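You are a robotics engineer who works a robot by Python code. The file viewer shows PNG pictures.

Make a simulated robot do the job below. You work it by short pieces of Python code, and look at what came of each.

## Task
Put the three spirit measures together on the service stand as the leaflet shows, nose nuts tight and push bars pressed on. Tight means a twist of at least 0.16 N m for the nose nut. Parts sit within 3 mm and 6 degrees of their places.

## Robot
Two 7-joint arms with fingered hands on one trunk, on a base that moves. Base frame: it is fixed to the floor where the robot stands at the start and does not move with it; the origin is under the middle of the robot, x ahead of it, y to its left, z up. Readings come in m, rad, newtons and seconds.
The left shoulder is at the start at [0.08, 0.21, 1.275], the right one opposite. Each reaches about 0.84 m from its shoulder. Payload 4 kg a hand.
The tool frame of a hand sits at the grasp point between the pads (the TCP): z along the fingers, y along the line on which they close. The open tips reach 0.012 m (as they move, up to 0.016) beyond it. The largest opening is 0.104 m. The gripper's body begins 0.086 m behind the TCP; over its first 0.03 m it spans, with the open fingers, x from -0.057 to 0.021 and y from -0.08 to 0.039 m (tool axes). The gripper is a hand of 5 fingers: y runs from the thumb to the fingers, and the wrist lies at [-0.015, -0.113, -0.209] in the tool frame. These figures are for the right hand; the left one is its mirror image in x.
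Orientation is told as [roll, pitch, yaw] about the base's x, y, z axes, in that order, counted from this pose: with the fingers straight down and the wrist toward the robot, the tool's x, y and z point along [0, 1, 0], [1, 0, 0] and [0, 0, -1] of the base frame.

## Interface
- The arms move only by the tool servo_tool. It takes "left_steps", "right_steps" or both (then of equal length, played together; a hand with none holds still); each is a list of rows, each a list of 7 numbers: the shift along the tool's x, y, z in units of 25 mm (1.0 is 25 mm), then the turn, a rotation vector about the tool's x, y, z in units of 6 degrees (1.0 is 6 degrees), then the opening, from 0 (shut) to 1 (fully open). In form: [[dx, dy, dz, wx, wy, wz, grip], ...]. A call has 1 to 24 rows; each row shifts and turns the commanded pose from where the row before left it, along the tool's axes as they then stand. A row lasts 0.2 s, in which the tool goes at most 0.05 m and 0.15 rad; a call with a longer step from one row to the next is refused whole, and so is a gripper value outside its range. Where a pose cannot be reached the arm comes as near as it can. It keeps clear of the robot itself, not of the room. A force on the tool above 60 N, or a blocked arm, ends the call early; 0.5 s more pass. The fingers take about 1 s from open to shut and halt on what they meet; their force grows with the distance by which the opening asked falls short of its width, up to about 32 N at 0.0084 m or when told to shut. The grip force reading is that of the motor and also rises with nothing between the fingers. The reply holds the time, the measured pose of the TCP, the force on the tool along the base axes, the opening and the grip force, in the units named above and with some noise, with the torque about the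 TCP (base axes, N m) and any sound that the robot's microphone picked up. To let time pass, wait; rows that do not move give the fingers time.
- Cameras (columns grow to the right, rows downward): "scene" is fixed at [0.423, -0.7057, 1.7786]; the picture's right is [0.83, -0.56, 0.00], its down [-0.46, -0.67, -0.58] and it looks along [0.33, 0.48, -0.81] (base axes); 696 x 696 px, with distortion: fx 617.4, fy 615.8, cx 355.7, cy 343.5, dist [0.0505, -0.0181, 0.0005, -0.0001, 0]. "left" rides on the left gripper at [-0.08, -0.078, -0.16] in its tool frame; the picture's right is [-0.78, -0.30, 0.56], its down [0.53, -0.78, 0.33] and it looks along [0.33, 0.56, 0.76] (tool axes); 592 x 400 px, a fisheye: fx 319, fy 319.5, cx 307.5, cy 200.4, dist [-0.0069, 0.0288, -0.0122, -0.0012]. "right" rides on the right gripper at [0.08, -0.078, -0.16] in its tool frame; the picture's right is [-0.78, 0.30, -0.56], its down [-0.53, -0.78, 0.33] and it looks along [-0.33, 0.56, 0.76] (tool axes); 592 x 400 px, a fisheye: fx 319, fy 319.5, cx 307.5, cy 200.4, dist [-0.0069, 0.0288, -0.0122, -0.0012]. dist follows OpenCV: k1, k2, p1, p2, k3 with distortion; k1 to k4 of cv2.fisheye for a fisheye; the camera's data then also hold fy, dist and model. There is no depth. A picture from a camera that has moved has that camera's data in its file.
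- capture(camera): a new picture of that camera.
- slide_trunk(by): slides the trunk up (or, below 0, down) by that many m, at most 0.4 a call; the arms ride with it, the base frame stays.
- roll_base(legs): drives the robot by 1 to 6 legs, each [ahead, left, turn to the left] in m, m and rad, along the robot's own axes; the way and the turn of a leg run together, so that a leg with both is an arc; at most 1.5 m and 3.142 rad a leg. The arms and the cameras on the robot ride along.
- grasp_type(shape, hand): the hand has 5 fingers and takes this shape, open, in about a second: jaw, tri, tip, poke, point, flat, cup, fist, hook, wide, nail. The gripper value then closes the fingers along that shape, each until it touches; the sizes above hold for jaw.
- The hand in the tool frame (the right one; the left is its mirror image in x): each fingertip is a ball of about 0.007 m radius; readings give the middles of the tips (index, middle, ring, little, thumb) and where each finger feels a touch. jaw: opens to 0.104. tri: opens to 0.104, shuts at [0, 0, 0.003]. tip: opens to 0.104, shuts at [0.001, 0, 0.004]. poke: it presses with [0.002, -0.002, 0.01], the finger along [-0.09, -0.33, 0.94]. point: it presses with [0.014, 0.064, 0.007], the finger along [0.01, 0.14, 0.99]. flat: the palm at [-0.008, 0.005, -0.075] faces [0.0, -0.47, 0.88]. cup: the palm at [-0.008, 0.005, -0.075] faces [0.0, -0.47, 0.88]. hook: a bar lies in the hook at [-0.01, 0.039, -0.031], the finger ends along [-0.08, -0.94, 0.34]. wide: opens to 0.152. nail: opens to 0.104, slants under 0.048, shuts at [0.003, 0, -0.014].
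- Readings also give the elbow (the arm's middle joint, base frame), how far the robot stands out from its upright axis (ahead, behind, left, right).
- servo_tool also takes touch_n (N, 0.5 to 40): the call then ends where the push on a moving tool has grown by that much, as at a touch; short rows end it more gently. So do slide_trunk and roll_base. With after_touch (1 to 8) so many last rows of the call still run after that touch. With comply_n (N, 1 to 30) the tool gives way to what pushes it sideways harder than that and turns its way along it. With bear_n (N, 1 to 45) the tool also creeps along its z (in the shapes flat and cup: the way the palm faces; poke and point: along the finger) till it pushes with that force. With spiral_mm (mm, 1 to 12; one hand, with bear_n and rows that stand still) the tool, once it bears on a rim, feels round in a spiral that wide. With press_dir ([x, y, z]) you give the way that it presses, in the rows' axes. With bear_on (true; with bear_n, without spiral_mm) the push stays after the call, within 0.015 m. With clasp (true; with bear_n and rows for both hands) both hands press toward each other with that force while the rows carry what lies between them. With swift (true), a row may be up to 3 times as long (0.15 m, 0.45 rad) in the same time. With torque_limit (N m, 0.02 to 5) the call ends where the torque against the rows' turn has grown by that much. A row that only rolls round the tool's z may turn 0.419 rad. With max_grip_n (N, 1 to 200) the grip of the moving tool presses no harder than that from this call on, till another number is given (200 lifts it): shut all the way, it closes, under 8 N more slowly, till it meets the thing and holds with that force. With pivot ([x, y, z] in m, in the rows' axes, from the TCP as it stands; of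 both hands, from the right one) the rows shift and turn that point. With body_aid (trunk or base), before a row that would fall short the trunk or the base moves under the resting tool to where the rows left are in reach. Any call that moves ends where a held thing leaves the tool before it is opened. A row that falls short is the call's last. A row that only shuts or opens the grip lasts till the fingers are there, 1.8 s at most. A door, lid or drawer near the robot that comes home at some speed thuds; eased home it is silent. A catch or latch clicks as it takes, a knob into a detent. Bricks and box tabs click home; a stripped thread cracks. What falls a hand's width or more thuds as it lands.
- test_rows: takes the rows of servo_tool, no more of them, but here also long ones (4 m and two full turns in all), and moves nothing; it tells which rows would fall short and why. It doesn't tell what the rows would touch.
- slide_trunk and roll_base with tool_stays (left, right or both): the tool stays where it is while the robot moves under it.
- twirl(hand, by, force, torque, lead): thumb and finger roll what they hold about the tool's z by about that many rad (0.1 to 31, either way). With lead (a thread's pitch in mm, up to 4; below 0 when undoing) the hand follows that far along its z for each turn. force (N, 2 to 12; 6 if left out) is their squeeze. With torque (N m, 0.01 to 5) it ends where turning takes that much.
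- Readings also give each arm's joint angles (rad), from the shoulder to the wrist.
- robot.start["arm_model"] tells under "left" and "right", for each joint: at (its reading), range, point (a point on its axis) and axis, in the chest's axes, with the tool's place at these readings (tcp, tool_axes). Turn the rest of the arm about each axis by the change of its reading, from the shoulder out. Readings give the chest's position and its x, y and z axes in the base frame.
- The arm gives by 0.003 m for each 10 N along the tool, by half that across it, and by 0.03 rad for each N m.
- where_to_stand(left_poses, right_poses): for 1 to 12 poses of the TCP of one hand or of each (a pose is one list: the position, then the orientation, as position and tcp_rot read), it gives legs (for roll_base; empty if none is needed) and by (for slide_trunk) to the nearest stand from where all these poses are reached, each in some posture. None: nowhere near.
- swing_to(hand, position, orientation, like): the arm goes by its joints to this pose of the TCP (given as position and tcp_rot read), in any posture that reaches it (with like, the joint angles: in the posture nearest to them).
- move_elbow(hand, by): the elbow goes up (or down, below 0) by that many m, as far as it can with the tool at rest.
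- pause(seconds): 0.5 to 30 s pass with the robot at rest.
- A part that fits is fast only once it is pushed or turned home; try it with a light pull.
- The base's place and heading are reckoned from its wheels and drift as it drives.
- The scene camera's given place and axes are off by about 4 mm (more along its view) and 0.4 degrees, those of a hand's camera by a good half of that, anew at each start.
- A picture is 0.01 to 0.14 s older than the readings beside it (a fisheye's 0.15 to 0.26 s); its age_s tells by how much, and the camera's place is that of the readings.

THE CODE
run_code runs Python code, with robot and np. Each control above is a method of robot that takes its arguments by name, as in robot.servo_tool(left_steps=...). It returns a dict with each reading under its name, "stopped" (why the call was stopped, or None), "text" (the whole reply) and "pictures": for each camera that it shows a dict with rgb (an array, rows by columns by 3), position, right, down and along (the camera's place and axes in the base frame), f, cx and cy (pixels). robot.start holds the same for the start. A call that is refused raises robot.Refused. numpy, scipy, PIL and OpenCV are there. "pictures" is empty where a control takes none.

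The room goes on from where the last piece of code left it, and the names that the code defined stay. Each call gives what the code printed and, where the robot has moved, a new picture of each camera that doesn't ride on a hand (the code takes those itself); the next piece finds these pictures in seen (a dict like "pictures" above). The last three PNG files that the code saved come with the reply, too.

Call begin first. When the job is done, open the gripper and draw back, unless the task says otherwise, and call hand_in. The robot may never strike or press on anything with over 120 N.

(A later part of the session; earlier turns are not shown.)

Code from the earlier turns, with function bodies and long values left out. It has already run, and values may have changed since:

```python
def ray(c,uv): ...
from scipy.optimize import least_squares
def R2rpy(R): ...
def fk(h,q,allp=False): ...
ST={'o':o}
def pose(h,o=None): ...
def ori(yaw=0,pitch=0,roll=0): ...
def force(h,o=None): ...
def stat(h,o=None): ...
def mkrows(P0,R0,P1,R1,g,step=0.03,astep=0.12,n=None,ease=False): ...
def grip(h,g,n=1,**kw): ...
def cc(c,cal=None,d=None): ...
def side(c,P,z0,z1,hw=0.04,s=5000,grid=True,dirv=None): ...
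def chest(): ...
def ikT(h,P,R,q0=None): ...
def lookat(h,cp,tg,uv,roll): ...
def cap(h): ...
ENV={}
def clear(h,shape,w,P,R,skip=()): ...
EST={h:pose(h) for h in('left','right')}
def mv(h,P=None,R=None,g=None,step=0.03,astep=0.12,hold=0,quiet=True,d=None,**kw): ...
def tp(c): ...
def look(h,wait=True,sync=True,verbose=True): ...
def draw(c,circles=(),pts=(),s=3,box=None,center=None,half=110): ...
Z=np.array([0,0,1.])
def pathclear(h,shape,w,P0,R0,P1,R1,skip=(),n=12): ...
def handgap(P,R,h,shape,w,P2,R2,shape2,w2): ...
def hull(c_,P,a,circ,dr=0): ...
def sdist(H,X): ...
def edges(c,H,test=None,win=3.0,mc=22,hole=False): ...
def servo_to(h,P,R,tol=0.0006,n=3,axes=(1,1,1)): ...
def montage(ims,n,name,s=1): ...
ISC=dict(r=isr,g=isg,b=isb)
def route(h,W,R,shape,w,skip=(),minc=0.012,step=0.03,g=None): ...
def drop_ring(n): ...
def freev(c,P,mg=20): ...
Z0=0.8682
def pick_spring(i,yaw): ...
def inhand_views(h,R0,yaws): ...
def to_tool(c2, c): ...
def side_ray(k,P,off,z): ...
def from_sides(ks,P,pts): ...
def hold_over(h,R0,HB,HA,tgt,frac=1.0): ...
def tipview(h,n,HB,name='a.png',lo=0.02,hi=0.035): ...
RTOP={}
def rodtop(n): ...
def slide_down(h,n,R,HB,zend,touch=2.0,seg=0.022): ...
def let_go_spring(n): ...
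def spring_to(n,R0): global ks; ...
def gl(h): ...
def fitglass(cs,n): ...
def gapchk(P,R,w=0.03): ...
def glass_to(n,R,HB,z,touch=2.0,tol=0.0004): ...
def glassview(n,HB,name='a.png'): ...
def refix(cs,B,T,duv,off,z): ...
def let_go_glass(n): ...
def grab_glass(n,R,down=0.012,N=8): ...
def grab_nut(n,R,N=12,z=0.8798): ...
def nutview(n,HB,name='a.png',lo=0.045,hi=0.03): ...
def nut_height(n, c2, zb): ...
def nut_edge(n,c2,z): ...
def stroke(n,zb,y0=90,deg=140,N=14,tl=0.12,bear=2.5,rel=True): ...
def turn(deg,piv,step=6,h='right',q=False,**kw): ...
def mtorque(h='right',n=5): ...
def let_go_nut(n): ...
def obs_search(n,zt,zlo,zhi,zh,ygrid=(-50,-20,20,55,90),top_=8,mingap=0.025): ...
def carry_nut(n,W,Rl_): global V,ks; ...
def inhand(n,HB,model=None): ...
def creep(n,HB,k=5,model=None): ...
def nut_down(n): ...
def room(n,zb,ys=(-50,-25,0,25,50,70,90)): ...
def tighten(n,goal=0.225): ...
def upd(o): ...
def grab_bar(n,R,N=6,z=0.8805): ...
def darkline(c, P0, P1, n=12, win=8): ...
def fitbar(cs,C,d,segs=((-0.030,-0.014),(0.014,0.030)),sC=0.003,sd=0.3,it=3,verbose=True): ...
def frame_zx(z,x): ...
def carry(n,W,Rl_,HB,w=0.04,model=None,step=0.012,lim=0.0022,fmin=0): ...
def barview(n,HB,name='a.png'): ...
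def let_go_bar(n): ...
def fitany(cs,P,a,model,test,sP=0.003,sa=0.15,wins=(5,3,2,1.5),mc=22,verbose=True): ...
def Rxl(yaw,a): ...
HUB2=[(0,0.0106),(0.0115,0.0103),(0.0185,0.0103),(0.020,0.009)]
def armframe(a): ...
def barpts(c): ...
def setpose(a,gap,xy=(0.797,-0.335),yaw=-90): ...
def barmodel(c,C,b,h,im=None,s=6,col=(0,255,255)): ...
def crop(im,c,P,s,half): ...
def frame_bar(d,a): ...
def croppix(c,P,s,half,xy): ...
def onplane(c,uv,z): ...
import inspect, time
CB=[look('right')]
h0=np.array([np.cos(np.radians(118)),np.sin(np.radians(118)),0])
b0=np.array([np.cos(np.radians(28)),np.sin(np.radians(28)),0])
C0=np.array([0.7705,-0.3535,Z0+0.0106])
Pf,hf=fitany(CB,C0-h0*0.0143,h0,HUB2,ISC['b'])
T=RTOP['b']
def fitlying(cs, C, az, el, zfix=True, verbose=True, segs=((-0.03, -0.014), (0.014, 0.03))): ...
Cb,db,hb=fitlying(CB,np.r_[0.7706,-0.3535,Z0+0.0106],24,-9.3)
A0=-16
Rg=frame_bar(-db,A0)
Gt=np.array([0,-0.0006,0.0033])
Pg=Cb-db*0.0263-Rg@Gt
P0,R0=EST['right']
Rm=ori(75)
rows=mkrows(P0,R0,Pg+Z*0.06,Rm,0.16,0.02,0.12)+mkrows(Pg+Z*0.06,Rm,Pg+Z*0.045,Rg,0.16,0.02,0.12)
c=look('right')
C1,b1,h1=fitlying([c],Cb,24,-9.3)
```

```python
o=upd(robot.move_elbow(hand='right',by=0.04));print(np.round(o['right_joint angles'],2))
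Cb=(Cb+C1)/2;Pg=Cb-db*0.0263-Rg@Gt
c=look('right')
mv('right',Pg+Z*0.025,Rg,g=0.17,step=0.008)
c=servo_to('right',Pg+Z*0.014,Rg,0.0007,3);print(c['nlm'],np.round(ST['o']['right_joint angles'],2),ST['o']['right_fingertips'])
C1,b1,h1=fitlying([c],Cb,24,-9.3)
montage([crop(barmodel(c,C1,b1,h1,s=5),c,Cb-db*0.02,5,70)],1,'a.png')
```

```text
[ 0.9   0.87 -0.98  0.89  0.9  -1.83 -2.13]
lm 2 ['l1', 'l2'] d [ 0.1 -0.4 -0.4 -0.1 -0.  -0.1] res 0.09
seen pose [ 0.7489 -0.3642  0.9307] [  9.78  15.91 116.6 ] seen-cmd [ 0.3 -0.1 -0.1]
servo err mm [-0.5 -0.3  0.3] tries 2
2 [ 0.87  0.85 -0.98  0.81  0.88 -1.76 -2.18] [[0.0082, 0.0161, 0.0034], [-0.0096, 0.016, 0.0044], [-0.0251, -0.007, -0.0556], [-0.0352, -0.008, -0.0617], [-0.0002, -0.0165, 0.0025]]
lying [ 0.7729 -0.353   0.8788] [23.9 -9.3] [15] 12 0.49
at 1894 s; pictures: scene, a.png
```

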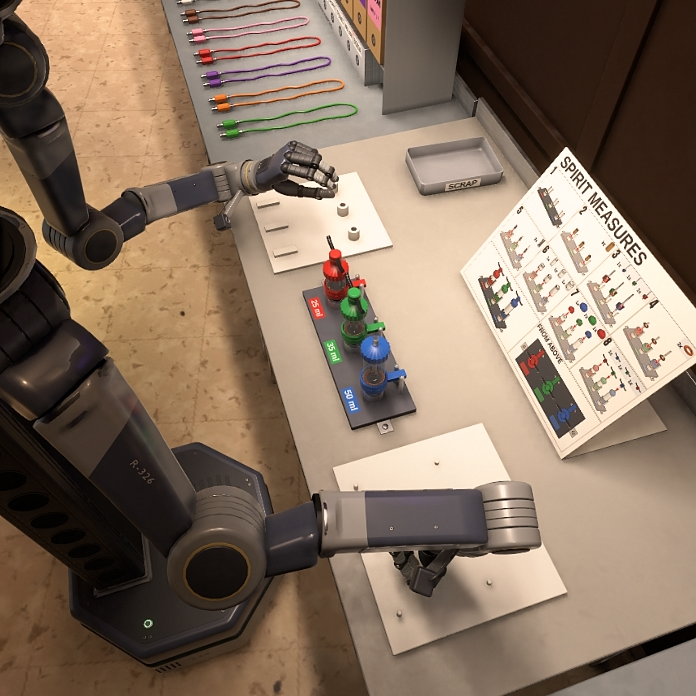

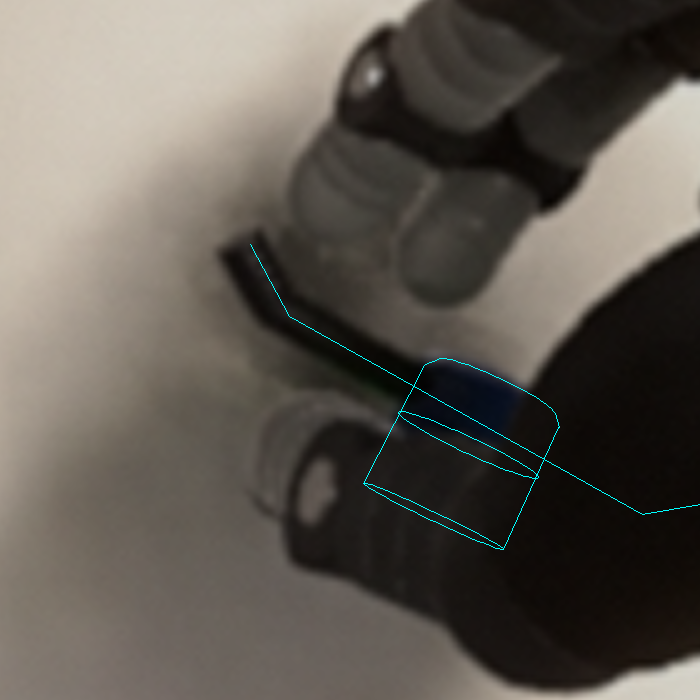

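```python
o=mv('right',Pg+Z*0.004,Rg,step=0.002,touch_n=1.5);print(o['stopped'])
c=look('right');i1=crop(barmodel(c,Cb,db,hb,s=5),c,Cb-db*0.02,5,70)
o=mv('right',Pg-Z*0.005,Rg,step=0.0007,touch_n=1.2,quiet=False)
c=look('right');stat('right');Pt,Rt=EST['right'];tips=np.array(ST['o']['right_fingertips'])@Rt.T+Pt;print('tip heights',((tips[:,2]-Z0-0.007)*1000).round(1),'rel Pg',(Pt-Pg)*1000)
montage([i1,crop(barmodel(c,Cb,db,hb,s=5),c,Cb-db*0.02,5,70)],2,'a.png')
```

```text
None
lm 2 ['l1', 'l2'] d [-0.1 -0.4 -0.5 -0.1  0.   0.1] res 0.1
seen pose [ 0.7477 -0.3633  0.89  ] [  9.64  15.52 116.47] seen-cmd [ 0.5 -0.6 -0.1]
right t 1898.4 P [ 0.7467 -0.3626  0.885 ] rpy [  9.7  15.5 116.5] F [-0.9  0.8  0. ] T [ 0.02 -0.01 -0.02] w 0.0173 gf 0.1 stopped: stopped in row 12 (right hand): the force on the tool changed by as much as was asked; the commanded pose now lies on the row's line, as far along as the tool got
    right_touch: [-, [-0.0127, 0.013, 0.0124], -, -, -] | right joints allow a turn about the tool's z of: [5.061, -1.047] | stopped in row 12 (right hand): the force on the tool changed by as much as was asked; the commanded pose now lies on the row's line, as far along as the tool got
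    meas-cmd [-0.5  0.1  3.9] 0.33
lm 2 ['l1', 'l2'] d [ 0.3 -0.4 -0.4 -0.1 -0.  -0.2] res 0.11
seen pose [ 0.747  -0.3629  0.8846] [  9.68  15.53 116.51] seen-cmd [ 0.3 -0.3 -0.4]
right t 1898.9 P [ 0.7467 -0.3626  0.885 ] rpy [  9.7  15.5 116.5] F [0.4 0.1 1.2] T [ 0.02 -0.02  0.  ] w 0.0173 gf 0.0 stopped: None
    left_mean force: [-0.07, -0.43, 0.09] | right_mean force: [0.23, 0.16, 0.63] | right_touch: [-, [-0.0136, 0.013, 0.0127], -, -, -]
tip heights [ 3.2 -0.6 60.  64.4 11.4] rel Pg [-0.2383 -0.2151 -1.4601]
at 1899 s; pictures: scene, a.png
```

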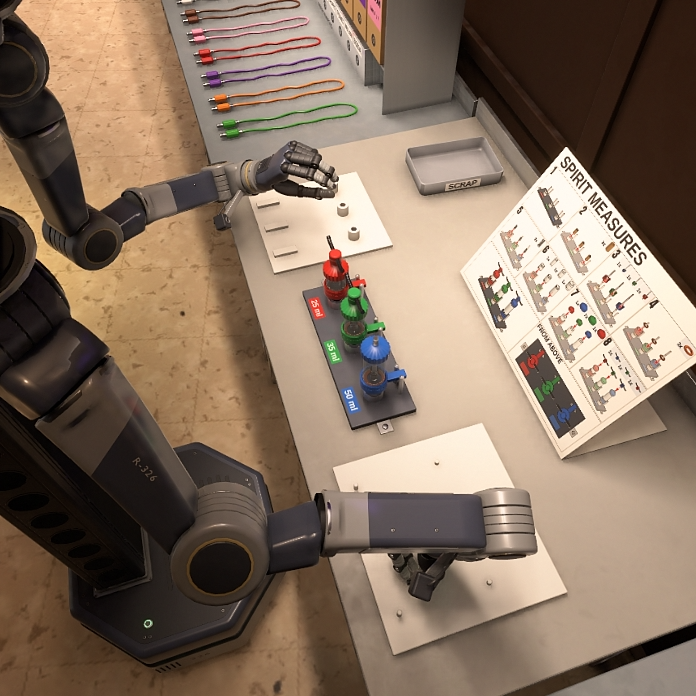

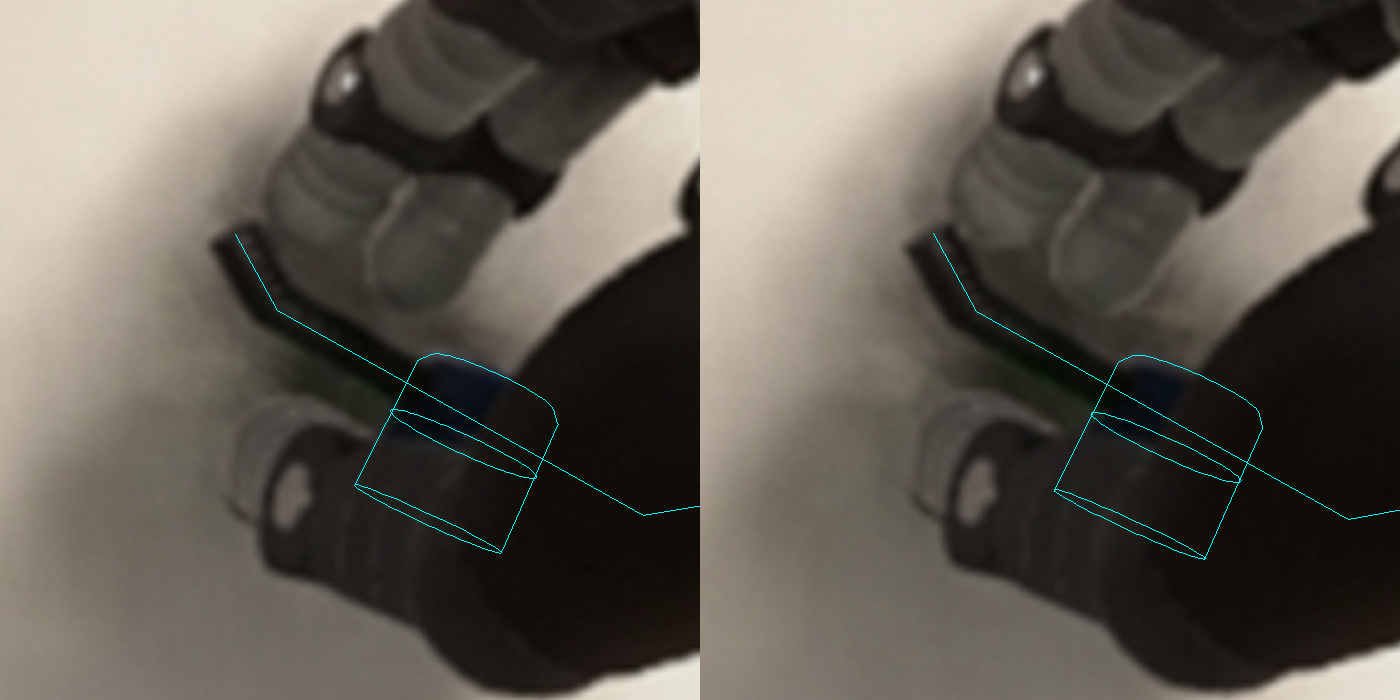

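```python
mv('right',d=Z*0.0007,step=0.002)
o=grip('right',0.0,1,max_grip_n=7.5);upd(robot.pause(seconds=1));stat('right');print(ST['o']['right_fingertips'])
c=look('right')
montage([crop(barmodel(c,Cb,db,hb,s=5),c,Cb-db*0.02,5,70),crop(draw(c,[],s=5),c,Cb-db*0.02,5,70)],2,'a.png')
```

```text
right t 1901.4 P [ 0.7467 -0.3627  0.8848] rpy [  9.7  15.5 116.5] F [-0.6 -0.5  0.6] T [-0.01  0.01  0.04] w 0.0073 gf 7.1 stopped: None
    left_mean force: [0.02, 0.02, -0.11] | right_mean force: [-0.1, 0.09, -0.13] | right_touch: [[0.0084, 0.0044, 0.004], [-0.0093, 0.0051, 0.0036], -, -, [-0.0005, -0.0051, 0.0026]]
[[0.0084, 0.0086, 0.004], [-0.0086, 0.01, 0.0052], [-0.0257, -0.0055, -0.0651], [-0.0369, -0.006, -0.0698], [0.0002, -0.0111, 0.0027]]
lm 2 ['l1', 'l2'] d [ 0.3 -0.4 -0.5 -0.1 -0.  -0.2] res 0.09
seen pose [ 0.747  -0.363   0.8844] [  9.69  15.53 116.51] seen-cmd [-0.  -0.  -0.9]
at 1902 s; pictures: scene, a.png
```

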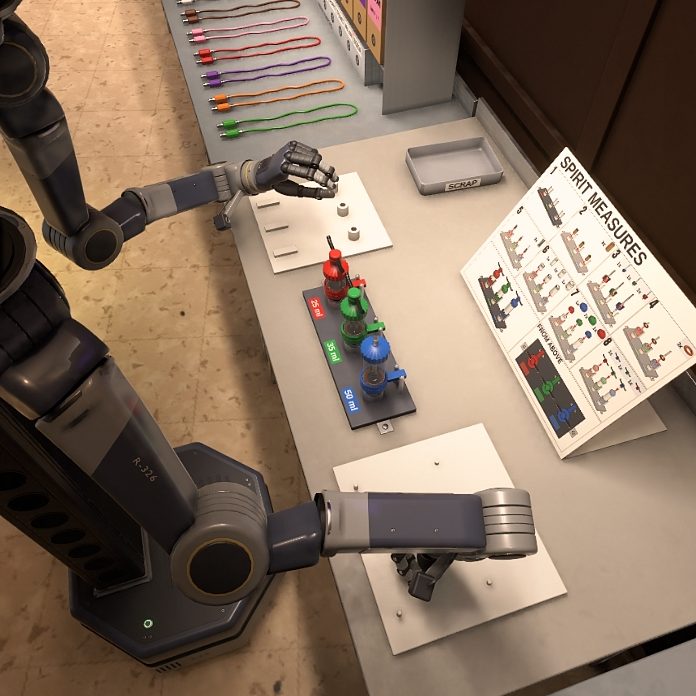

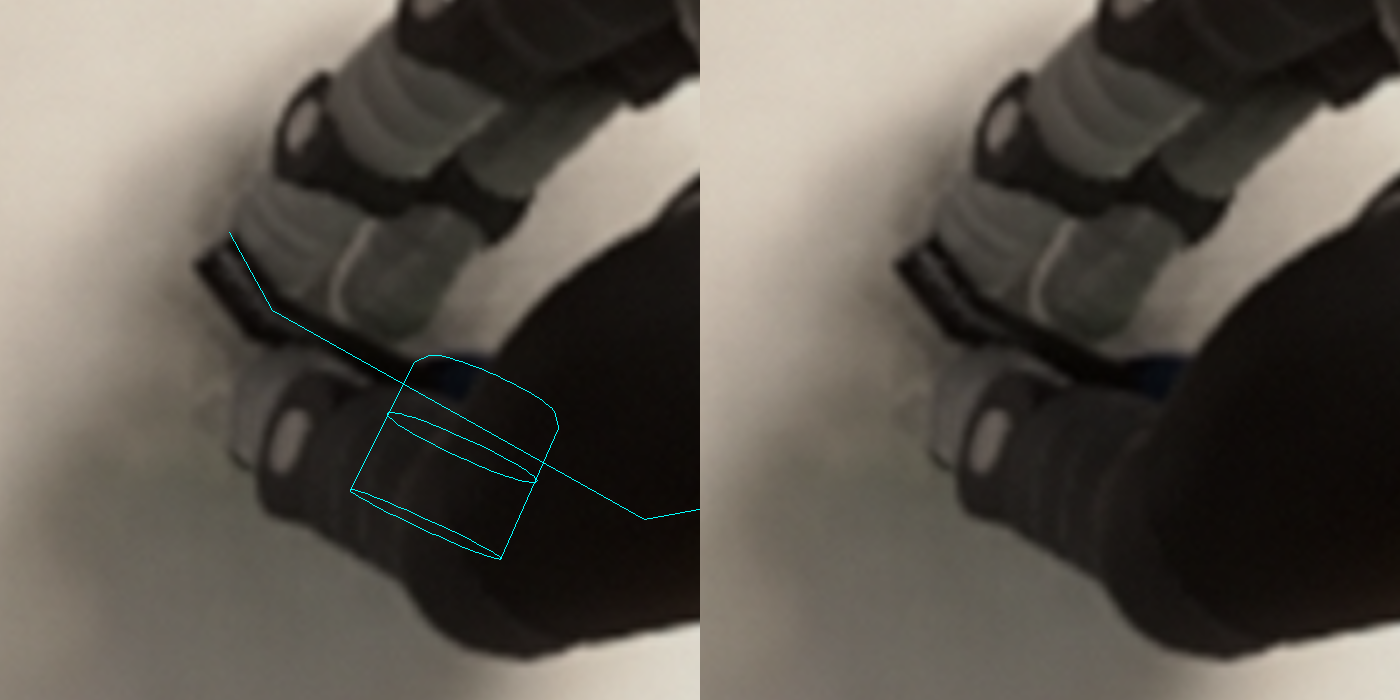

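```python
def hold_(): 
    o=upd(robot.pause(seconds=0.7));print(o['time'],o['right_grip_width'],o['right_gripper_force'],[np.round(np.array(t)*1000,1).tolist() for t in o['right_touch'] if t],force('right').round(1));return o
mv('right',d=Z*0.005,step=0.002);hold_();c1=look('right',verbose=False)
mv('right',d=Z*0.02,step=0.004);hold_();c2=look('right',verbose=False)
f_=lambda c:crop(draw(c,[],s=5),c,tp(c)[0],5,70)
montage([f_(c1),f_(c2)],2,'a.png')
```

```text
1903.6 0.0073 8.0 [[7.1, 3.3, 3.7], [-9.7, 5.5, 3.8], [0.2, -4.2, 1.8]] [ 0.5  0.2 -0.5]
1906.4 0.0055 7.4 [[8.3, 3.8, 5.3], [-9.9, 4.9, 3.6], [-0.2, -5.7, 2.7]] [-0.4  1.   0.5]
at 1907 s; pictures: scene, a.png
```

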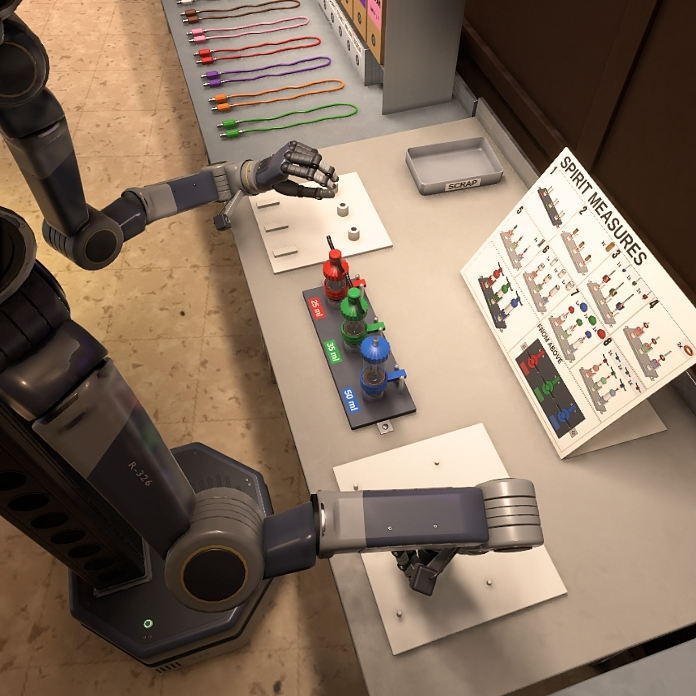

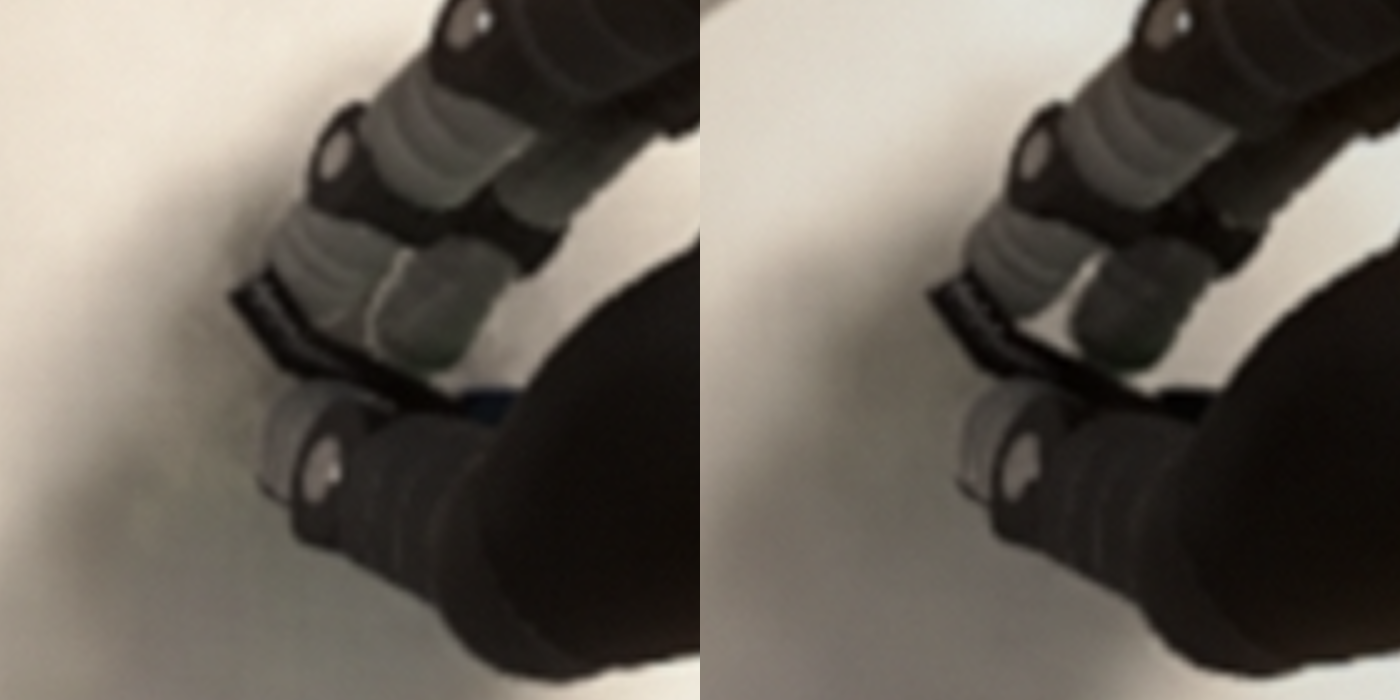

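```python
P0=EST['right'][0].copy();ENV.pop('barb',None)
Pw=np.array([0.77,-0.345,0.915])
for y,a in ((80,-10),(40,-5),(0,0)):
    mv('right',Pw,Rxl(y,a),step=0.01,astep=0.07);hold_()
print(np.round(ST['o']['right_joint angles'],2))
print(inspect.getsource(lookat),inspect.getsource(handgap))
T=RTOP['b'];Ri=Rxl(0,74);Pi=T+Z*0.016+Ri[:,0]*0.0263-Ri[:,2]*0.0033
t0=time.time();RES=[]
qL=np.array(ST['o']['left_joint angles'])
for az in (0,15,30,45,60,70):
  for dist in (0.17,0.21,0.26):
    for cz in (1.03,1.07,1.12):
      for roll in range(-180,180,30):
        for uv in ((520,200),(520,320),(480,80)):
            cp=np.r_[T[0]+dist*np.cos(np.radians(az)),T[1]+dist*np.sin(np.radians(az)),cz]
            Po,Ro=lookat('left',cp,T,uv,roll)
            wr=Po+Ro@np.array([0.015,-0.113,-0.209])
            if np.linalg.norm(wr-np.array([0.13,0.18,1.27]))>0.86 or wr[2]<0.95:continue
            cl=clear('left','tri',0.02,Po,Ro)[0]
            if cl<0.022:continue
            gp=min(handgap(Po,Ro,'left','tri',0.02,Pi+Z*dz,Ri,'tri',0.03) for dz in (-0.012,0.03))
            if gp<0.03:continue
            RES.append((az,dist,cz,roll,uv,float(cl),round(float(gp),3),Po,Ro))
print(len(RES),time.time()-t0);print(sorted(set(r[0] for r in RES)))
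```

```text
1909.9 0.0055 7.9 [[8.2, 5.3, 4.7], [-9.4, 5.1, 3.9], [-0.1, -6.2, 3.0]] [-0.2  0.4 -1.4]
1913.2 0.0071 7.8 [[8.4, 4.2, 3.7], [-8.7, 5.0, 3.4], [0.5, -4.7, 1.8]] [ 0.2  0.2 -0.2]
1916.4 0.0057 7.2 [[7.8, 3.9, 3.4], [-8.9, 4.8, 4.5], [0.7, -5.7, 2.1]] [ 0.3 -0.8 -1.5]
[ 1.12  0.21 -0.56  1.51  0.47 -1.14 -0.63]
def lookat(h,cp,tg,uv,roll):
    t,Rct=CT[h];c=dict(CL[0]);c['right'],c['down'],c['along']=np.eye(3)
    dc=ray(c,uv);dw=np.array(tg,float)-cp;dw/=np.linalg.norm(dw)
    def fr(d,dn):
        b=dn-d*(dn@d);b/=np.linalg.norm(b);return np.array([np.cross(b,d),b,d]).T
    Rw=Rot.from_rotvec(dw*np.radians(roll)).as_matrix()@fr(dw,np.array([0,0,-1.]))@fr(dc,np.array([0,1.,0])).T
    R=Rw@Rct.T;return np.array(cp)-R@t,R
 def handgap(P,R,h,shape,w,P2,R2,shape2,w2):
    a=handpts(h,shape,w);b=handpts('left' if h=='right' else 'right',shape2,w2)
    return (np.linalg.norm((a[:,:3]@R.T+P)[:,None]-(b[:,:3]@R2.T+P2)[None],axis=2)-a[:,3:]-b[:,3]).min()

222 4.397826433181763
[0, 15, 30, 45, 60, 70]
at 1916 s; pictures: scene
```

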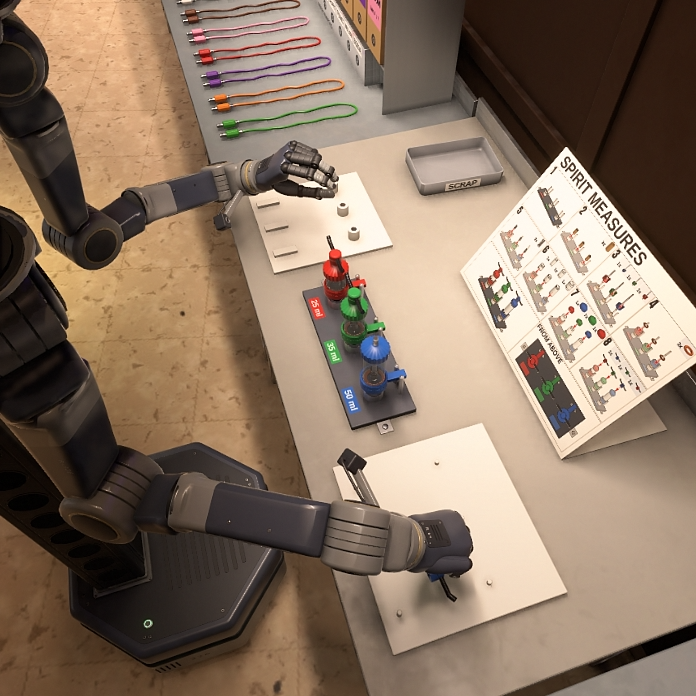

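```python
print(np.round(qL,2))
R2=[]
for r in RES:
    q,e,mg,pts=ikT('left',r[7],r[8],qL)
    if e<0.001 and mg>0.08:R2.append(r+(q,mg,pts))
for i,r in enumerate(R2):print(i,r[:7],np.round(r[7],2),round(r[10],2),np.round(r[9],1),np.round(r[11][3],2),np.round(r[11][5],2))
```

```text
[ 0.36  0.07  0.24  1.16  2.06 -1.46 -2.24]
0 (45, 0.17, 1.12, -90, (520, 320), 0.0366, 0.077) [ 0.86 -0.01  0.94] 0.37 [-0.1  0.9 -0.6  0.4  1.3 -1.2  0.1] [0.62 0.26 1.17] [0.9  0.17 1.1 ]
1 (45, 0.26, 1.12, -120, (520, 320), 0.0344, 0.122) [0.86 0.08 0.97] 0.19 [ 0.   1.1 -0.8  0.2  1.4 -1.5  0.5] [0.65 0.29 1.22] [0.94 0.23 1.13]
2 (60, 0.17, 1.12, -60, (520, 320), 0.0518, 0.085) [ 0.89 -0.03  0.97] 0.44 [-0.1  0.8 -0.   0.5  1.2 -1.1 -0.4] [0.59 0.24 1.14] [0.87 0.19 1.06]
3 (60, 0.17, 1.12, 90, (480, 80), 0.1049, 0.047) [ 0.87 -0.1   1.15] 0.27 [-0.2  1.1 -0.4  0.5  1.7 -1.6 -2.7] [0.65 0.23 1.21] [0.93 0.12 1.22]
4 (60, 0.21, 1.12, -60, (520, 320), 0.0667, 0.104) [ 0.9  -0.    0.97] 0.24 [-0.1  0.9  0.1  0.3  1.2 -1.2 -0.5] [0.61 0.24 1.16] [0.89 0.22 1.06]
5 (60, 0.21, 1.12, 90, (480, 80), 0.1252, 0.064) [ 0.89 -0.07  1.16] 0.18 [-0.1  1.2 -0.3  0.3  1.7 -1.7 -2.8] [0.66 0.23 1.23] [0.95 0.16 1.21]
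6 (60, 0.26, 1.12, -90, (520, 200), 0.0226, 0.122) [0.83 0.09 0.96] 0.31 [ 0.2  1.  -0.8  0.3  1.6 -1.5  0. ] [0.62 0.32 1.18] [0.91 0.28 1.09]
7 (60, 0.26, 1.12, -90, (520, 320), 0.0421, 0.124) [0.88 0.07 0.96] 0.58 [ 0.2  0.8 -0.7  0.6  1.4 -1.2  0.3] [0.59 0.32 1.14] [0.88 0.27 1.09]
8 (70, 0.17, 1.07, 90, (480, 80), 0.05, 0.039) [ 0.88 -0.08  1.14] 0.24 [-0.2  0.9 -0.1  0.6  1.7 -1.6 -2.8] [0.61 0.23 1.16] [0.9  0.16 1.15]
9 (70, 0.17, 1.12, -60, (520, 320), 0.0229, 0.081) [ 0.88 -0.01  0.97] 0.77 [-0.1  0.6 -0.1  0.8  1.2 -0.9 -0.2] [0.54 0.26 1.1 ] [0.83 0.2  1.06]
10 (70, 0.17, 1.12, -30, (520, 200), 0.0572, 0.095) [ 0.89 -0.02  0.97] 0.33 [-0.1  0.9 -0.1  0.4  1.3 -1.2 -0.9] [0.61 0.24 1.16] [0.9  0.19 1.08]
11 (70, 0.17, 1.12, -30, (520, 320), 0.0549, 0.093) [ 0.91 -0.05  1.01] 0.32 [-0.2  0.8  0.4  0.4  1.3 -1.2 -1. ] [0.6  0.21 1.15] [0.88 0.19 1.05]
12 (70, 0.17, 1.12, 30, (480, 80), 0.093, 0.097) [ 0.93 -0.05  1.03] 0.16 [-0.2  1.1 -0.1  0.2  1.3 -1.3 -1.9] [0.65 0.21 1.22] [0.94 0.15 1.16]
13 (70, 0.17, 1.12, 60, (480, 80), 0.0907, 0.073) [ 0.92 -0.08  1.09] 0.47 [-0.1  1.  -0.3  0.5  1.6 -1.3 -2.2] [0.64 0.23 1.19] [0.92 0.14 1.19]
14 (70, 0.17, 1.12, 90, (520, 200), 0.091, 0.031) [ 0.81 -0.09  1.15] 0.27 [-0.1  1.  -0.5  0.5  1.9 -1.7 -2.6] [0.64 0.24 1.2 ] [0.92 0.12 1.2 ]
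15 (70, 0.17, 1.12, 90, (480, 80), 0.09, 0.045) [ 0.87 -0.09  1.15] 0.43 [-0.1  0.9 -0.4  0.8  1.7 -1.4 -2.6] [0.62 0.25 1.17] [0.89 0.14 1.22]
16 (70, 0.21, 1.03, -180, (520, 320), 0.0228, 0.037) [0.69 0.04 1.02] 0.5 [ 0.5  1.  -1.7  1.  -0.9  1.5 -1.3] [0.62 0.4  1.22] [0.83 0.21 1.11]
17 (70, 0.21, 1.07, -180, (520, 320), 0.041, 0.041) [0.7  0.04 1.03] 0.55 [ 0.5  1.1 -1.7  1.2 -1.   1.5 -1. ] [0.63 0.41 1.25] [0.82 0.19 1.16]
18 (70, 0.21, 1.07, 90, (480, 80), 0.0617, 0.056) [ 0.89 -0.04  1.14] 0.22 [-0.1  0.9 -0.1  0.5  1.8 -1.6 -2.8] [0.62 0.25 1.17] [0.92 0.2  1.15]
19 (70, 0.21, 1.12, -60, (520, 320), 0.0315, 0.1) [0.89 0.02 0.97] 0.69 [-0.   0.6 -0.1  0.7  1.3 -1.  -0.3] [0.55 0.26 1.11] [0.84 0.23 1.06]
20 (70, 0.21, 1.12, -30, (520, 200), 0.0639, 0.11) [0.9  0.01 0.98] 0.13 [-0.1  1.   0.1  0.2  1.2 -1.3 -1. ] [0.63 0.24 1.18] [0.91 0.23 1.07]
21 (70, 0.21, 1.12, -30, (520, 320), 0.0652, 0.105) [ 0.92 -0.02  1.02] 0.15 [-0.1  0.9  0.5  0.2  1.2 -1.2 -1.1] [0.62 0.22 1.17] [0.89 0.22 1.05]
22 (70, 0.21, 1.12, 60, (480, 80), 0.1052, 0.089) [ 0.93 -0.04  1.1 ] 0.38 [-0.1  1.1 -0.2  0.4  1.6 -1.4 -2.3] [0.64 0.24 1.2 ] [0.94 0.18 1.19]
23 (70, 0.21, 1.12, 90, (520, 200), 0.1055, 0.04) [ 0.83 -0.05  1.17] 0.17 [-0.1  1.1 -0.5  0.5  2.  -1.8 -2.6] [0.65 0.26 1.21] [0.93 0.17 1.2 ]
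24 (70, 0.21, 1.12, 90, (480, 80), 0.1043, 0.062) [ 0.89 -0.05  1.16] 0.39 [-0.   0.9 -0.4  0.7  1.8 -1.5 -2.6] [0.62 0.27 1.17] [0.91 0.18 1.21]
25 (70, 0.26, 1.07, -60, (520, 320), 0.0333, 0.12) [0.9  0.03 0.95] 0.12 [-0.1  0.8  0.5  0.2  1.1 -1.2 -0.6] [0.6  0.24 1.15] [0.85 0.26 0.99]
26 (70, 0.26, 1.07, 90, (480, 80), 0.0793, 0.086) [0.91 0.01 1.15] 0.16 [-0.   1.  -0.1  0.3  1.8 -1.8 -2.8] [0.64 0.27 1.19] [0.93 0.25 1.14]
27 (70, 0.26, 1.12, -60, (520, 200), 0.0356, 0.128) [0.86 0.08 0.96] 0.42 [ 0.2  0.8 -0.5  0.5  1.5 -1.3 -0.4] [0.6  0.31 1.15] [0.88 0.29 1.07]
28 (70, 0.26, 1.12, -60, (520, 320), 0.0558, 0.129) [0.91 0.05 0.98] 0.56 [ 0.1  0.7 -0.1  0.6  1.4 -1.1 -0.3] [0.57 0.27 1.12] [0.86 0.28 1.05]
29 (70, 0.26, 1.12, 60, (480, 80), 0.1155, 0.112) [0.95 0.   1.11] 0.16 [-0.   1.2 -0.1  0.2  1.5 -1.6 -2.4] [0.66 0.25 1.23] [0.96 0.23 1.18]
30 (70, 0.26, 1.12, 90, (480, 80), 0.1153, 0.089) [0.9  0.   1.17] 0.33 [ 0.1  1.  -0.4  0.6  1.8 -1.6 -2.7] [0.63 0.29 1.19] [0.93 0.23 1.21]
at 1916 s; pictures: none, as the robot has not moved
```

```python
def armclear(pts,r=0.055):
    Q=np.vstack([np.linspace(pts[3],pts[5],25)]);best=9
    for n,pr in ENV.items():
        for p_ in pr:
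            if p_[0]=='c':q=np.c_[np.hypot(Q[:,0]-p_[1],Q[:,1]-p_[2])-p_[5],np.maximum(p_[3]-Q[:,2],Q[:,2]-p_[4])]
            else:q=abs(Q-p_[1])-p_[2]
            best=min(best,(np.linalg.norm(np.maximum(q,0),axis=1)+np.minimum(q.max(1),0)).min()-r)
    return best
R3=[];t0=time.time()
for az in (55,62,70,80,90,100,110,120):
  best=[]
  for dist in (0.14,0.17,0.20):
    for cz in (1.05,1.07,1.09,1.11):
      for roll in (45,60,75,90,105):
        for uv in ((520,200),(500,130),(470,80),(540,110),(400,70)):
            cp=np.r_[T[0]+dist*np.cos(np.radians(az)),T[1]+dist*np.sin(np.radians(az)),cz]
            Po,Ro=lookat('left',cp,T+Z*0.01,uv,roll)
            wr=Po+Ro@np.array([0.015,-0.113,-0.209])
            if np.linalg.norm(wr-np.array([0.13,0.18,1.27]))>0.84:continue
            cl=clear('left','tri',0.02,Po,Ro)[0]
            if cl<0.028:continue
            gp=min(handgap(Po,Ro,'left','tri',0.02,Pi+Z*dz,Ri,'tri',0.03) for dz in (-0.012,0.02))
            if gp<0.03:continue
            best.append((np.degrees(np.arctan2(cz-1.044,dist))+dist*60,az,dist,cz,roll,uv,float(cl),round(float(gp),3),Po,Ro))
  best.sort(key=lambda x:x[0]);k=0
  for b in best[:60]:
    q,e,mg,pts=ikT('left',b[8],b[9],qL)
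    if e<0.001 and mg>0.15 and armclear(pts)>0.025:
        R3.append(b);print(len(R3)-1,b[1:8],np.round(b[8],2),round(mg,2),np.round(q,1),round(armclear(pts),3));k+=1
        if k>=3:break
print(time.time()-t0)
```

```text
0 (55, 0.14, 1.09, 90, (400, 70), 0.0797, 0.033) [ 0.86 -0.14  1.09] 0.18 [-0.3  1.1 -0.3  0.2  1.6 -1.5 -2.8] 0.126
1 (55, 0.17, 1.11, 90, (400, 70), 0.0923, 0.042) [ 0.88 -0.11  1.1 ] 0.19 [-0.3  1.2 -0.4  0.2  1.6 -1.6 -2.8] 0.149
2 (62, 0.17, 1.07, 90, (400, 70), 0.0677, 0.038) [ 0.88 -0.1   1.1 ] 0.18 [-0.2  1.1 -0.2  0.3  1.6 -1.6 -2.8] 0.113
3 (70, 0.17, 1.05, 90, (470, 80), 0.0396, 0.049) [ 0.88 -0.07  1.14] 0.16 [-0.2  0.9  0.   0.4  1.7 -1.6 -2.8] 0.071
4 (70, 0.17, 1.05, 90, (400, 70), 0.0405, 0.035) [ 0.89 -0.08  1.1 ] 0.25 [-0.2  0.9 -0.1  0.5  1.7 -1.5 -2.8] 0.079
5 (70, 0.2, 1.05, 90, (400, 70), 0.0473, 0.046) [ 0.9  -0.05  1.1 ] 0.22 [-0.1  0.9 -0.1  0.4  1.7 -1.5 -2.8] 0.083
6 (80, 0.17, 1.07, 45, (500, 130), 0.0356, 0.08) [ 0.91 -0.06  1.08] 0.29 [-0.2  0.9  0.2  0.3  1.5 -1.4 -2.2] 0.055
7 (80, 0.17, 1.07, 45, (470, 80), 0.037, 0.078) [ 0.92 -0.05  1.05] 0.41 [-0.2  0.9  0.1  0.4  1.5 -1.3 -2.1] 0.059
8 (80, 0.17, 1.07, 45, (540, 110), 0.0337, 0.096) [ 0.93 -0.05  1.09] 0.41 [-0.2  0.9  0.3  0.4  1.6 -1.4 -2.2] 0.048
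9 (90, 0.17, 1.07, 45, (520, 200), 0.0315, 0.077) [ 0.89 -0.05  1.1 ] 0.55 [-0.2  0.7  0.3  0.6  1.7 -1.4 -2.1] 0.027
10 (90, 0.17, 1.07, 45, (500, 130), 0.0332, 0.075) [ 0.91 -0.04  1.08] 0.69 [-0.2  0.7  0.2  0.7  1.6 -1.3 -2.1] 0.035
11 (90, 0.17, 1.07, 45, (470, 80), 0.0348, 0.073) [ 0.92 -0.03  1.05] 0.76 [-0.2  0.7  0.1  0.8  1.5 -1.1 -2. ] 0.044
12 (100, 0.17, 1.05, 60, (470, 80), 0.029, 0.059) [ 0.91 -0.01  1.08] 0.77 [-0.4  0.5  0.4  1.1  1.6 -1.1 -2.2] 0.029
13 (100, 0.17, 1.05, 60, (400, 70), 0.0306, 0.041) [ 0.9  -0.02  1.04] 0.95 [-0.2  0.5 -0.   1.   1.5 -1.  -2. ] 0.038
14 (100, 0.17, 1.05, 75, (400, 70), 0.0297, 0.032) [ 0.9  -0.02  1.07] 0.76 [-0.1  0.5 -0.1  1.1  1.5 -1.  -2.2] 0.053
15 (110, 0.14, 1.05, 60, (470, 80), 0.0381, 0.045) [ 0.91 -0.02  1.08] 0.77 [-0.6  0.4  0.6  1.2  1.5 -0.9 -2.2] 0.03
16 (110, 0.14, 1.05, 60, (400, 70), 0.039, 0.032) [ 0.9  -0.03  1.04] 1.05 [-0.3  0.4  0.   1.2  1.4 -0.8 -2. ] 0.039
17 (110, 0.14, 1.05, 75, (500, 130), 0.0345, 0.033) [ 0.88 -0.04  1.13] 0.47 [-0.7  0.4  0.7  1.2  1.6 -1.1 -2.5] 0.037
18 (120, 0.14, 1.05, 60, (500, 130), 0.0418, 0.041) [ 0.89 -0.01  1.1 ] 0.62 [-0.9  0.4  0.9  1.3  1.7 -0.9 -2.4] 0.032
19 (120, 0.14, 1.05, 60, (470, 80), 0.0436, 0.041) [0.9  0.   1.08] 0.76 [-0.8  0.3  0.7  1.3  1.6 -0.6 -2.2] 0.044
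20 (120, 0.14, 1.05, 60, (540, 110), 0.0444, 0.055) [0.89 0.01 1.12] 0.48 [-1.1  0.4  1.2  1.3  1.7 -0.9 -2.5] 0.035
32.60509371757507
at 1916 s; pictures: none, as the robot has not moved
```

```python
OA=R3[19][8:10];OBv=R3[2][8:10]
P0,R0=EST['left']
W=[np.r_[P0[:2],1.13],np.array([0.89,0.15,1.15]),OA[0]+Z*0.05,OA[0]];Rs=[R0,OA[1],OA[1],OA[1]]
q=None
for p_,r_ in zip(W,Rs):
    q,e,mg,pts=ikT('left',p_,r_,q);print(round(e,4),round(mg,2),round(armclear(pts),3))
route('left',W[:3],Rs[:3],'tri',0.02,minc=0.02,step=0.02)
def realarm(h):
    cp,cR=chest();pts=[cp+cR@x for x in fk(h,np.array(ST['o'][h+'_joint angles']),True)[2]];print(h,'armclear',round(armclear(pts),3),np.round(pts[3],2),np.round(pts[5],2),np.round(ST['o'][h+'_joint angles'],2));return pts
realarm('left')
```

```text
0.0 0.67 0.145
0.0 0.96 0.15
0.0 1.06 0.09
0.0 0.76 0.044
route [(0.0721, 'table'), (0.1129, 'barOnr'), (0.0842, 'barOng')]
left armclear 0.093 [0.45 0.26 1.07] [0.73 0.17 1.15] [-0.16  0.24 -0.14  1.51  1.5  -0.48 -1.93]
at 1923 s; pictures: scene
```

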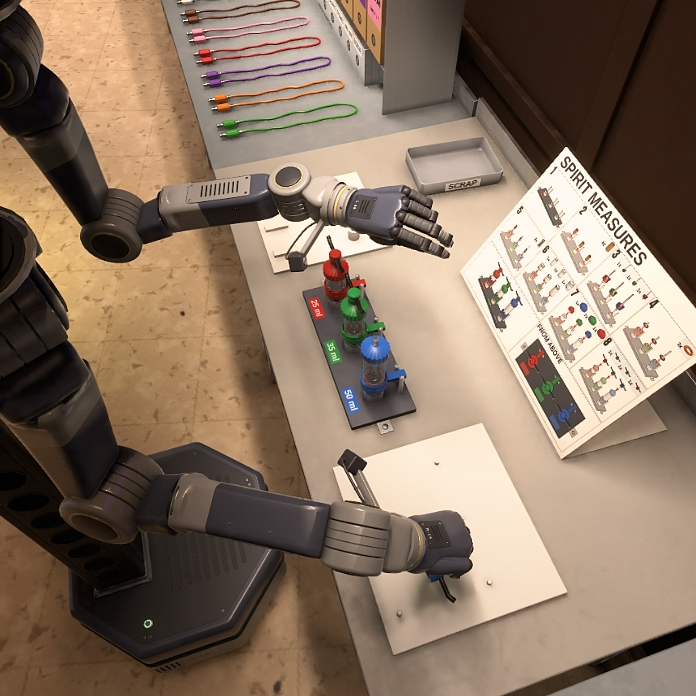

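```python
route('left',[OA[0]+Z*0.005],OA[1],'tri',0.02,minc=0.02,step=0.01);realarm('left')
cA=look('left')
montage([cA['rgb'],side(cA,T,T[2]-0.045,T[2]+0.03,0.04,6000)],2,'a.png')
```

```text
route [(0.0484, 'barOng')]
left armclear 0.053 [0.44 0.26 1.07] [0.73 0.17 1.1 ] [-0.2   0.22 -0.1   1.39  1.76 -0.49 -2.24]
lm 23 [] d [-0.2 -0.1 -1.2 -0.1  0.4 -0. ] res 0.03
seen pose [0.9001 0.0013 1.0858] [ 49.51 -48.43 -82.83] seen-cmd [0.5 0.  1.5]
at 1925 s; pictures: scene, a.png
```

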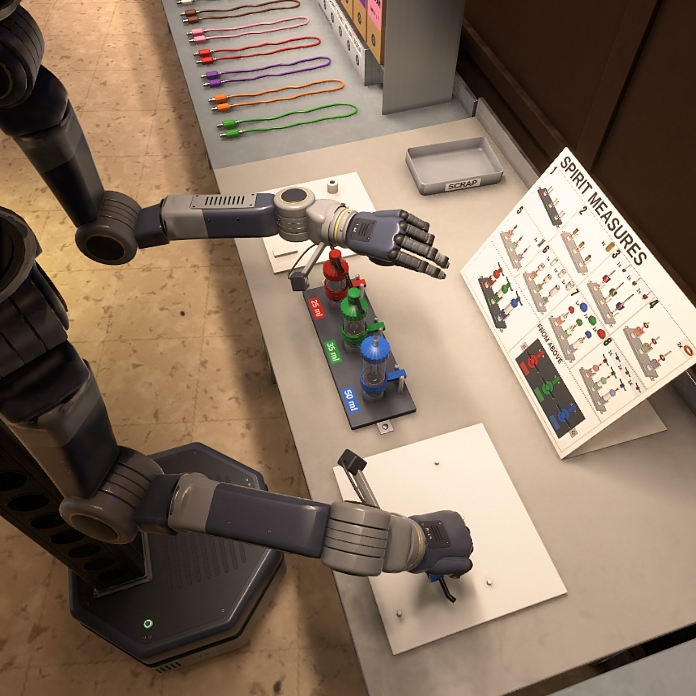

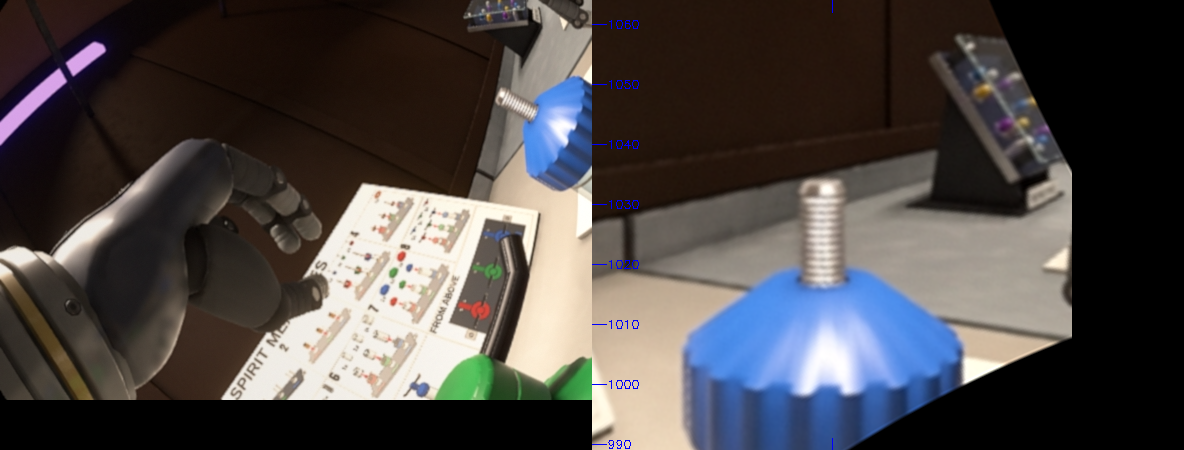

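```python
W=[np.array([0.77,-0.30,0.95]),np.array([0.77,-0.26,0.99]),np.array([0.78,-0.19,1.06]),np.array([0.785,-0.13,1.088]),np.r_[Pi[:2],1.088]]
Rs=[Rxl(0,30),Rxl(0,60),Ri,Ri,Ri]
Pp,Rp=EST['right'];q=None;rows=[]
for p_,r_ in zip(W,Rs):
    q,e,mg,pts=ikT('right',p_,r_,q);print(p_,pathclear('right','tri',0.006,Pp,Rp,p_,r_)[:2],round(gapchk(p_,r_,0.02),3),round(e,4),round(mg,2),round(armclear(pts),3));rows+=mkrows(Pp,Rp,p_,r_,0,0.1,0.3);Pp,Rp=p_,r_
print(robot.test_rows(right_steps=rows)['text'])
for p_,r_ in zip(W[:4],Rs[:4]):
    route('right',[p_],[r_],'tri',0.006,step=0.01,minc=0.015);o=hold_();realarm('right')
    assert o['right_grip_width']>0.004
cL_=look('left');cS=cap('scene')
montage([cL_['rgb']],1,'a.png')
```

```text
[ 0.77 -0.3   0.95] (np.float64(0.037), 'table') 0.257 0.0 0.91 0.165
[ 0.77 -0.26  0.99] (np.float64(0.0684), 'table') 0.237 0.0 0.83 0.113
[ 0.78 -0.19  1.06] (np.float64(0.1014), 'table') 0.167 0.0 0.63 0.114
[ 0.785 -0.13   1.088] (np.float64(0.0715), 'bodyb') 0.114 0.0 0.52 0.136
[ 0.7839 -0.0311  1.088 ] (np.float64(0.0312), 'bodyb') 0.039 0.0 0.24 0.136
every row is in reach
right fingertips at the last pose, as now bent (base frame): [[0.754, -0.236, 1.093], [0.749, -0.253, 1.095], [0.678, -0.25, 1.1], [0.669, -0.26, 1.101], [0.746, -0.243, 1.075]]
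route [(0.037, 'table')]
1927.5 0.0075 7.5 [[7.6, 4.2, 4.4], [-8.8, 4.6, 3.9], [0.4, -4.4, 2.7]] [-0.1 -0.  -1.2]
right armclear 0.168 [ 0.36 -0.09  1.08] [ 0.56 -0.31  1.08] [ 1.24 -0.18 -0.42  1.67  1.03 -0.87 -1.31]
route [(0.0684, 'table')]
1929.7 0.0061 7.7 [[7.7, 3.4, 4.2], [-8.5, 4.1, 3.5], [0.2, -5.9, 3.7]] [-1.2 -0.2  0.2]
right armclear 0.116 [ 0.36 -0.04  1.09] [ 0.53 -0.27  1.  ] [ 1.38 -0.35 -0.42  1.51  1.82 -1.04 -2.1 ]
route [(0.1014, 'table')]
1933.0 0.0061 7.4 [[8.1, 4.2, 3.8], [-9.4, 4.6, 2.9], [0.5, -5.7, 2.9]] [-0.5  0.2 -0.7]
right armclear 0.114 [0.36 0.   1.11] [ 0.55 -0.2   1.01] [ 1.4  -0.52 -0.53  1.58  2.01 -1.12 -2.33]
route [(0.0715, 'bodyb')]
right t 1934.9 P [ 0.7847 -0.1257  1.0854] rpy [ -0.6 -74.1   0.5] F [ 0.1  0.2 -1.2] T [-0.01  0.02  0.02] w 0.0065 gf 7.2 stopped: None
    right_touch: [[0.0097, 0.0052, 0.004], [-0.0087, 0.0045, 0.0025], -, -, [-0.0001, -0.0051, 0.0028]] | right joints allow a turn about the tool's z of: [1.396, -3.316]
    meas-cmd [-0.3  4.3 -2.6] 0.18
1935.6 0.0065 7.2 [[9.1, 3.4, 4.1], [-8.4, 4.7, 3.6], [0.6, -4.8, 2.4]] [ 0.6  1.1 -0.2]
right armclear 0.136 [0.34 0.04 1.15] [ 0.55 -0.14  1.04] [ 1.36 -0.7  -0.61  1.7   1.97 -1.05 -2.42]
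lm 23 [] d [ 0.6 -0.4 -1.   0.3  0.2  0.1] res 0.04
seen pose [0.8999 0.0022 1.0852] [ 49.48 -48.49 -82.81] seen-cmd [-0.2  0.9 -0.6]
at 1936 s; pictures: scene, a.png
```

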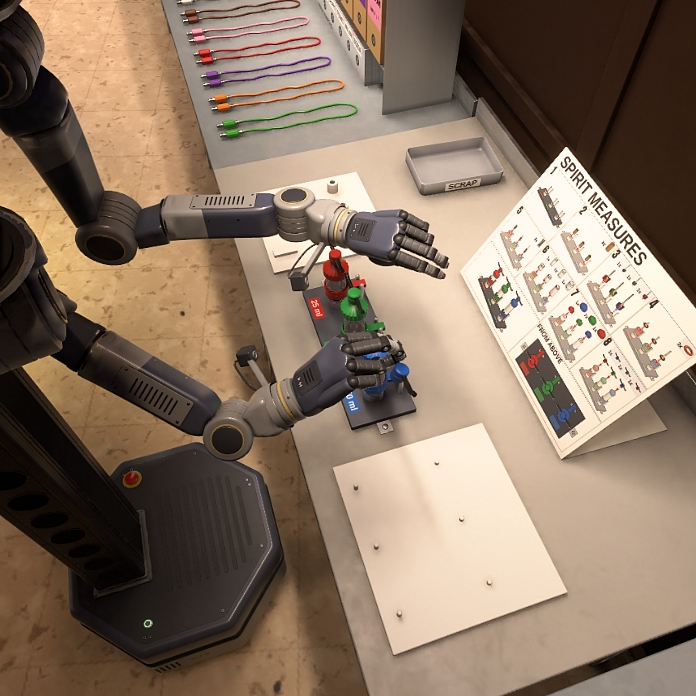

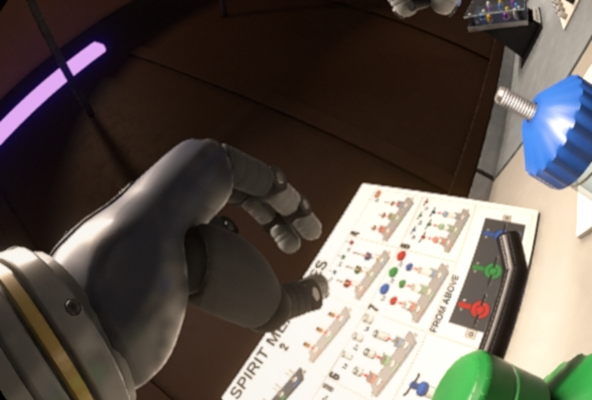

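```python
o=upd(robot.move_elbow(hand='right',by=-0.08));print([l for l in o['text'].split('\n') if 'elbow' in l or 'trunk' in l]);stat('right');realarm('right');realarm('left')
EST['right']=pose('right')
c=look('right');montage([c['rgb']],1,'a.png')
```

```text
!! 1936.9 right hand out of reach, approached as far as the arm can: row 1
['left_elbow: [0.4927, 0.1258, 1.0686]', 'right_elbow: [0.3182, -0.0631, 1.1369]', 'trunk travel left (down, up): [-0.742, 0.098]']
right t 1936.9 P [ 0.7847 -0.1256  1.0857] rpy [ -0.5 -74.1   0.5] F [0.4 1.1 0.2] T [0. 0. 0.] w 0.0065 gf 7.5 stopped: None
    right_touch: [[0.0091, 0.0037, 0.0042], [-0.009, 0.0054, 0.003], -, -, [-0.0003, -0.0047, 0.0029]] | right hand out of reach, approached as far as the arm can: row 1
right armclear 0.135 [0.32 0.03 1.14] [ 0.55 -0.14  1.04] [ 1.26 -0.65 -0.6   1.69  2.06 -0.98 -2.46]
left armclear 0.051 [0.44 0.26 1.07] [0.73 0.17 1.1 ] [-0.2   0.22 -0.1   1.39  1.76 -0.49 -2.24]
lm 25 [] d [ 0.8  0.1 -0.  -0.3  0.1  0.2] res 0.06
seen pose [ 0.7862 -0.1261  1.086 ] [ -0.7  -74.01   0.63] seen-cmd [ 1.5 -0.5  0.3]
at 1937 s; pictures: scene, a.png
```

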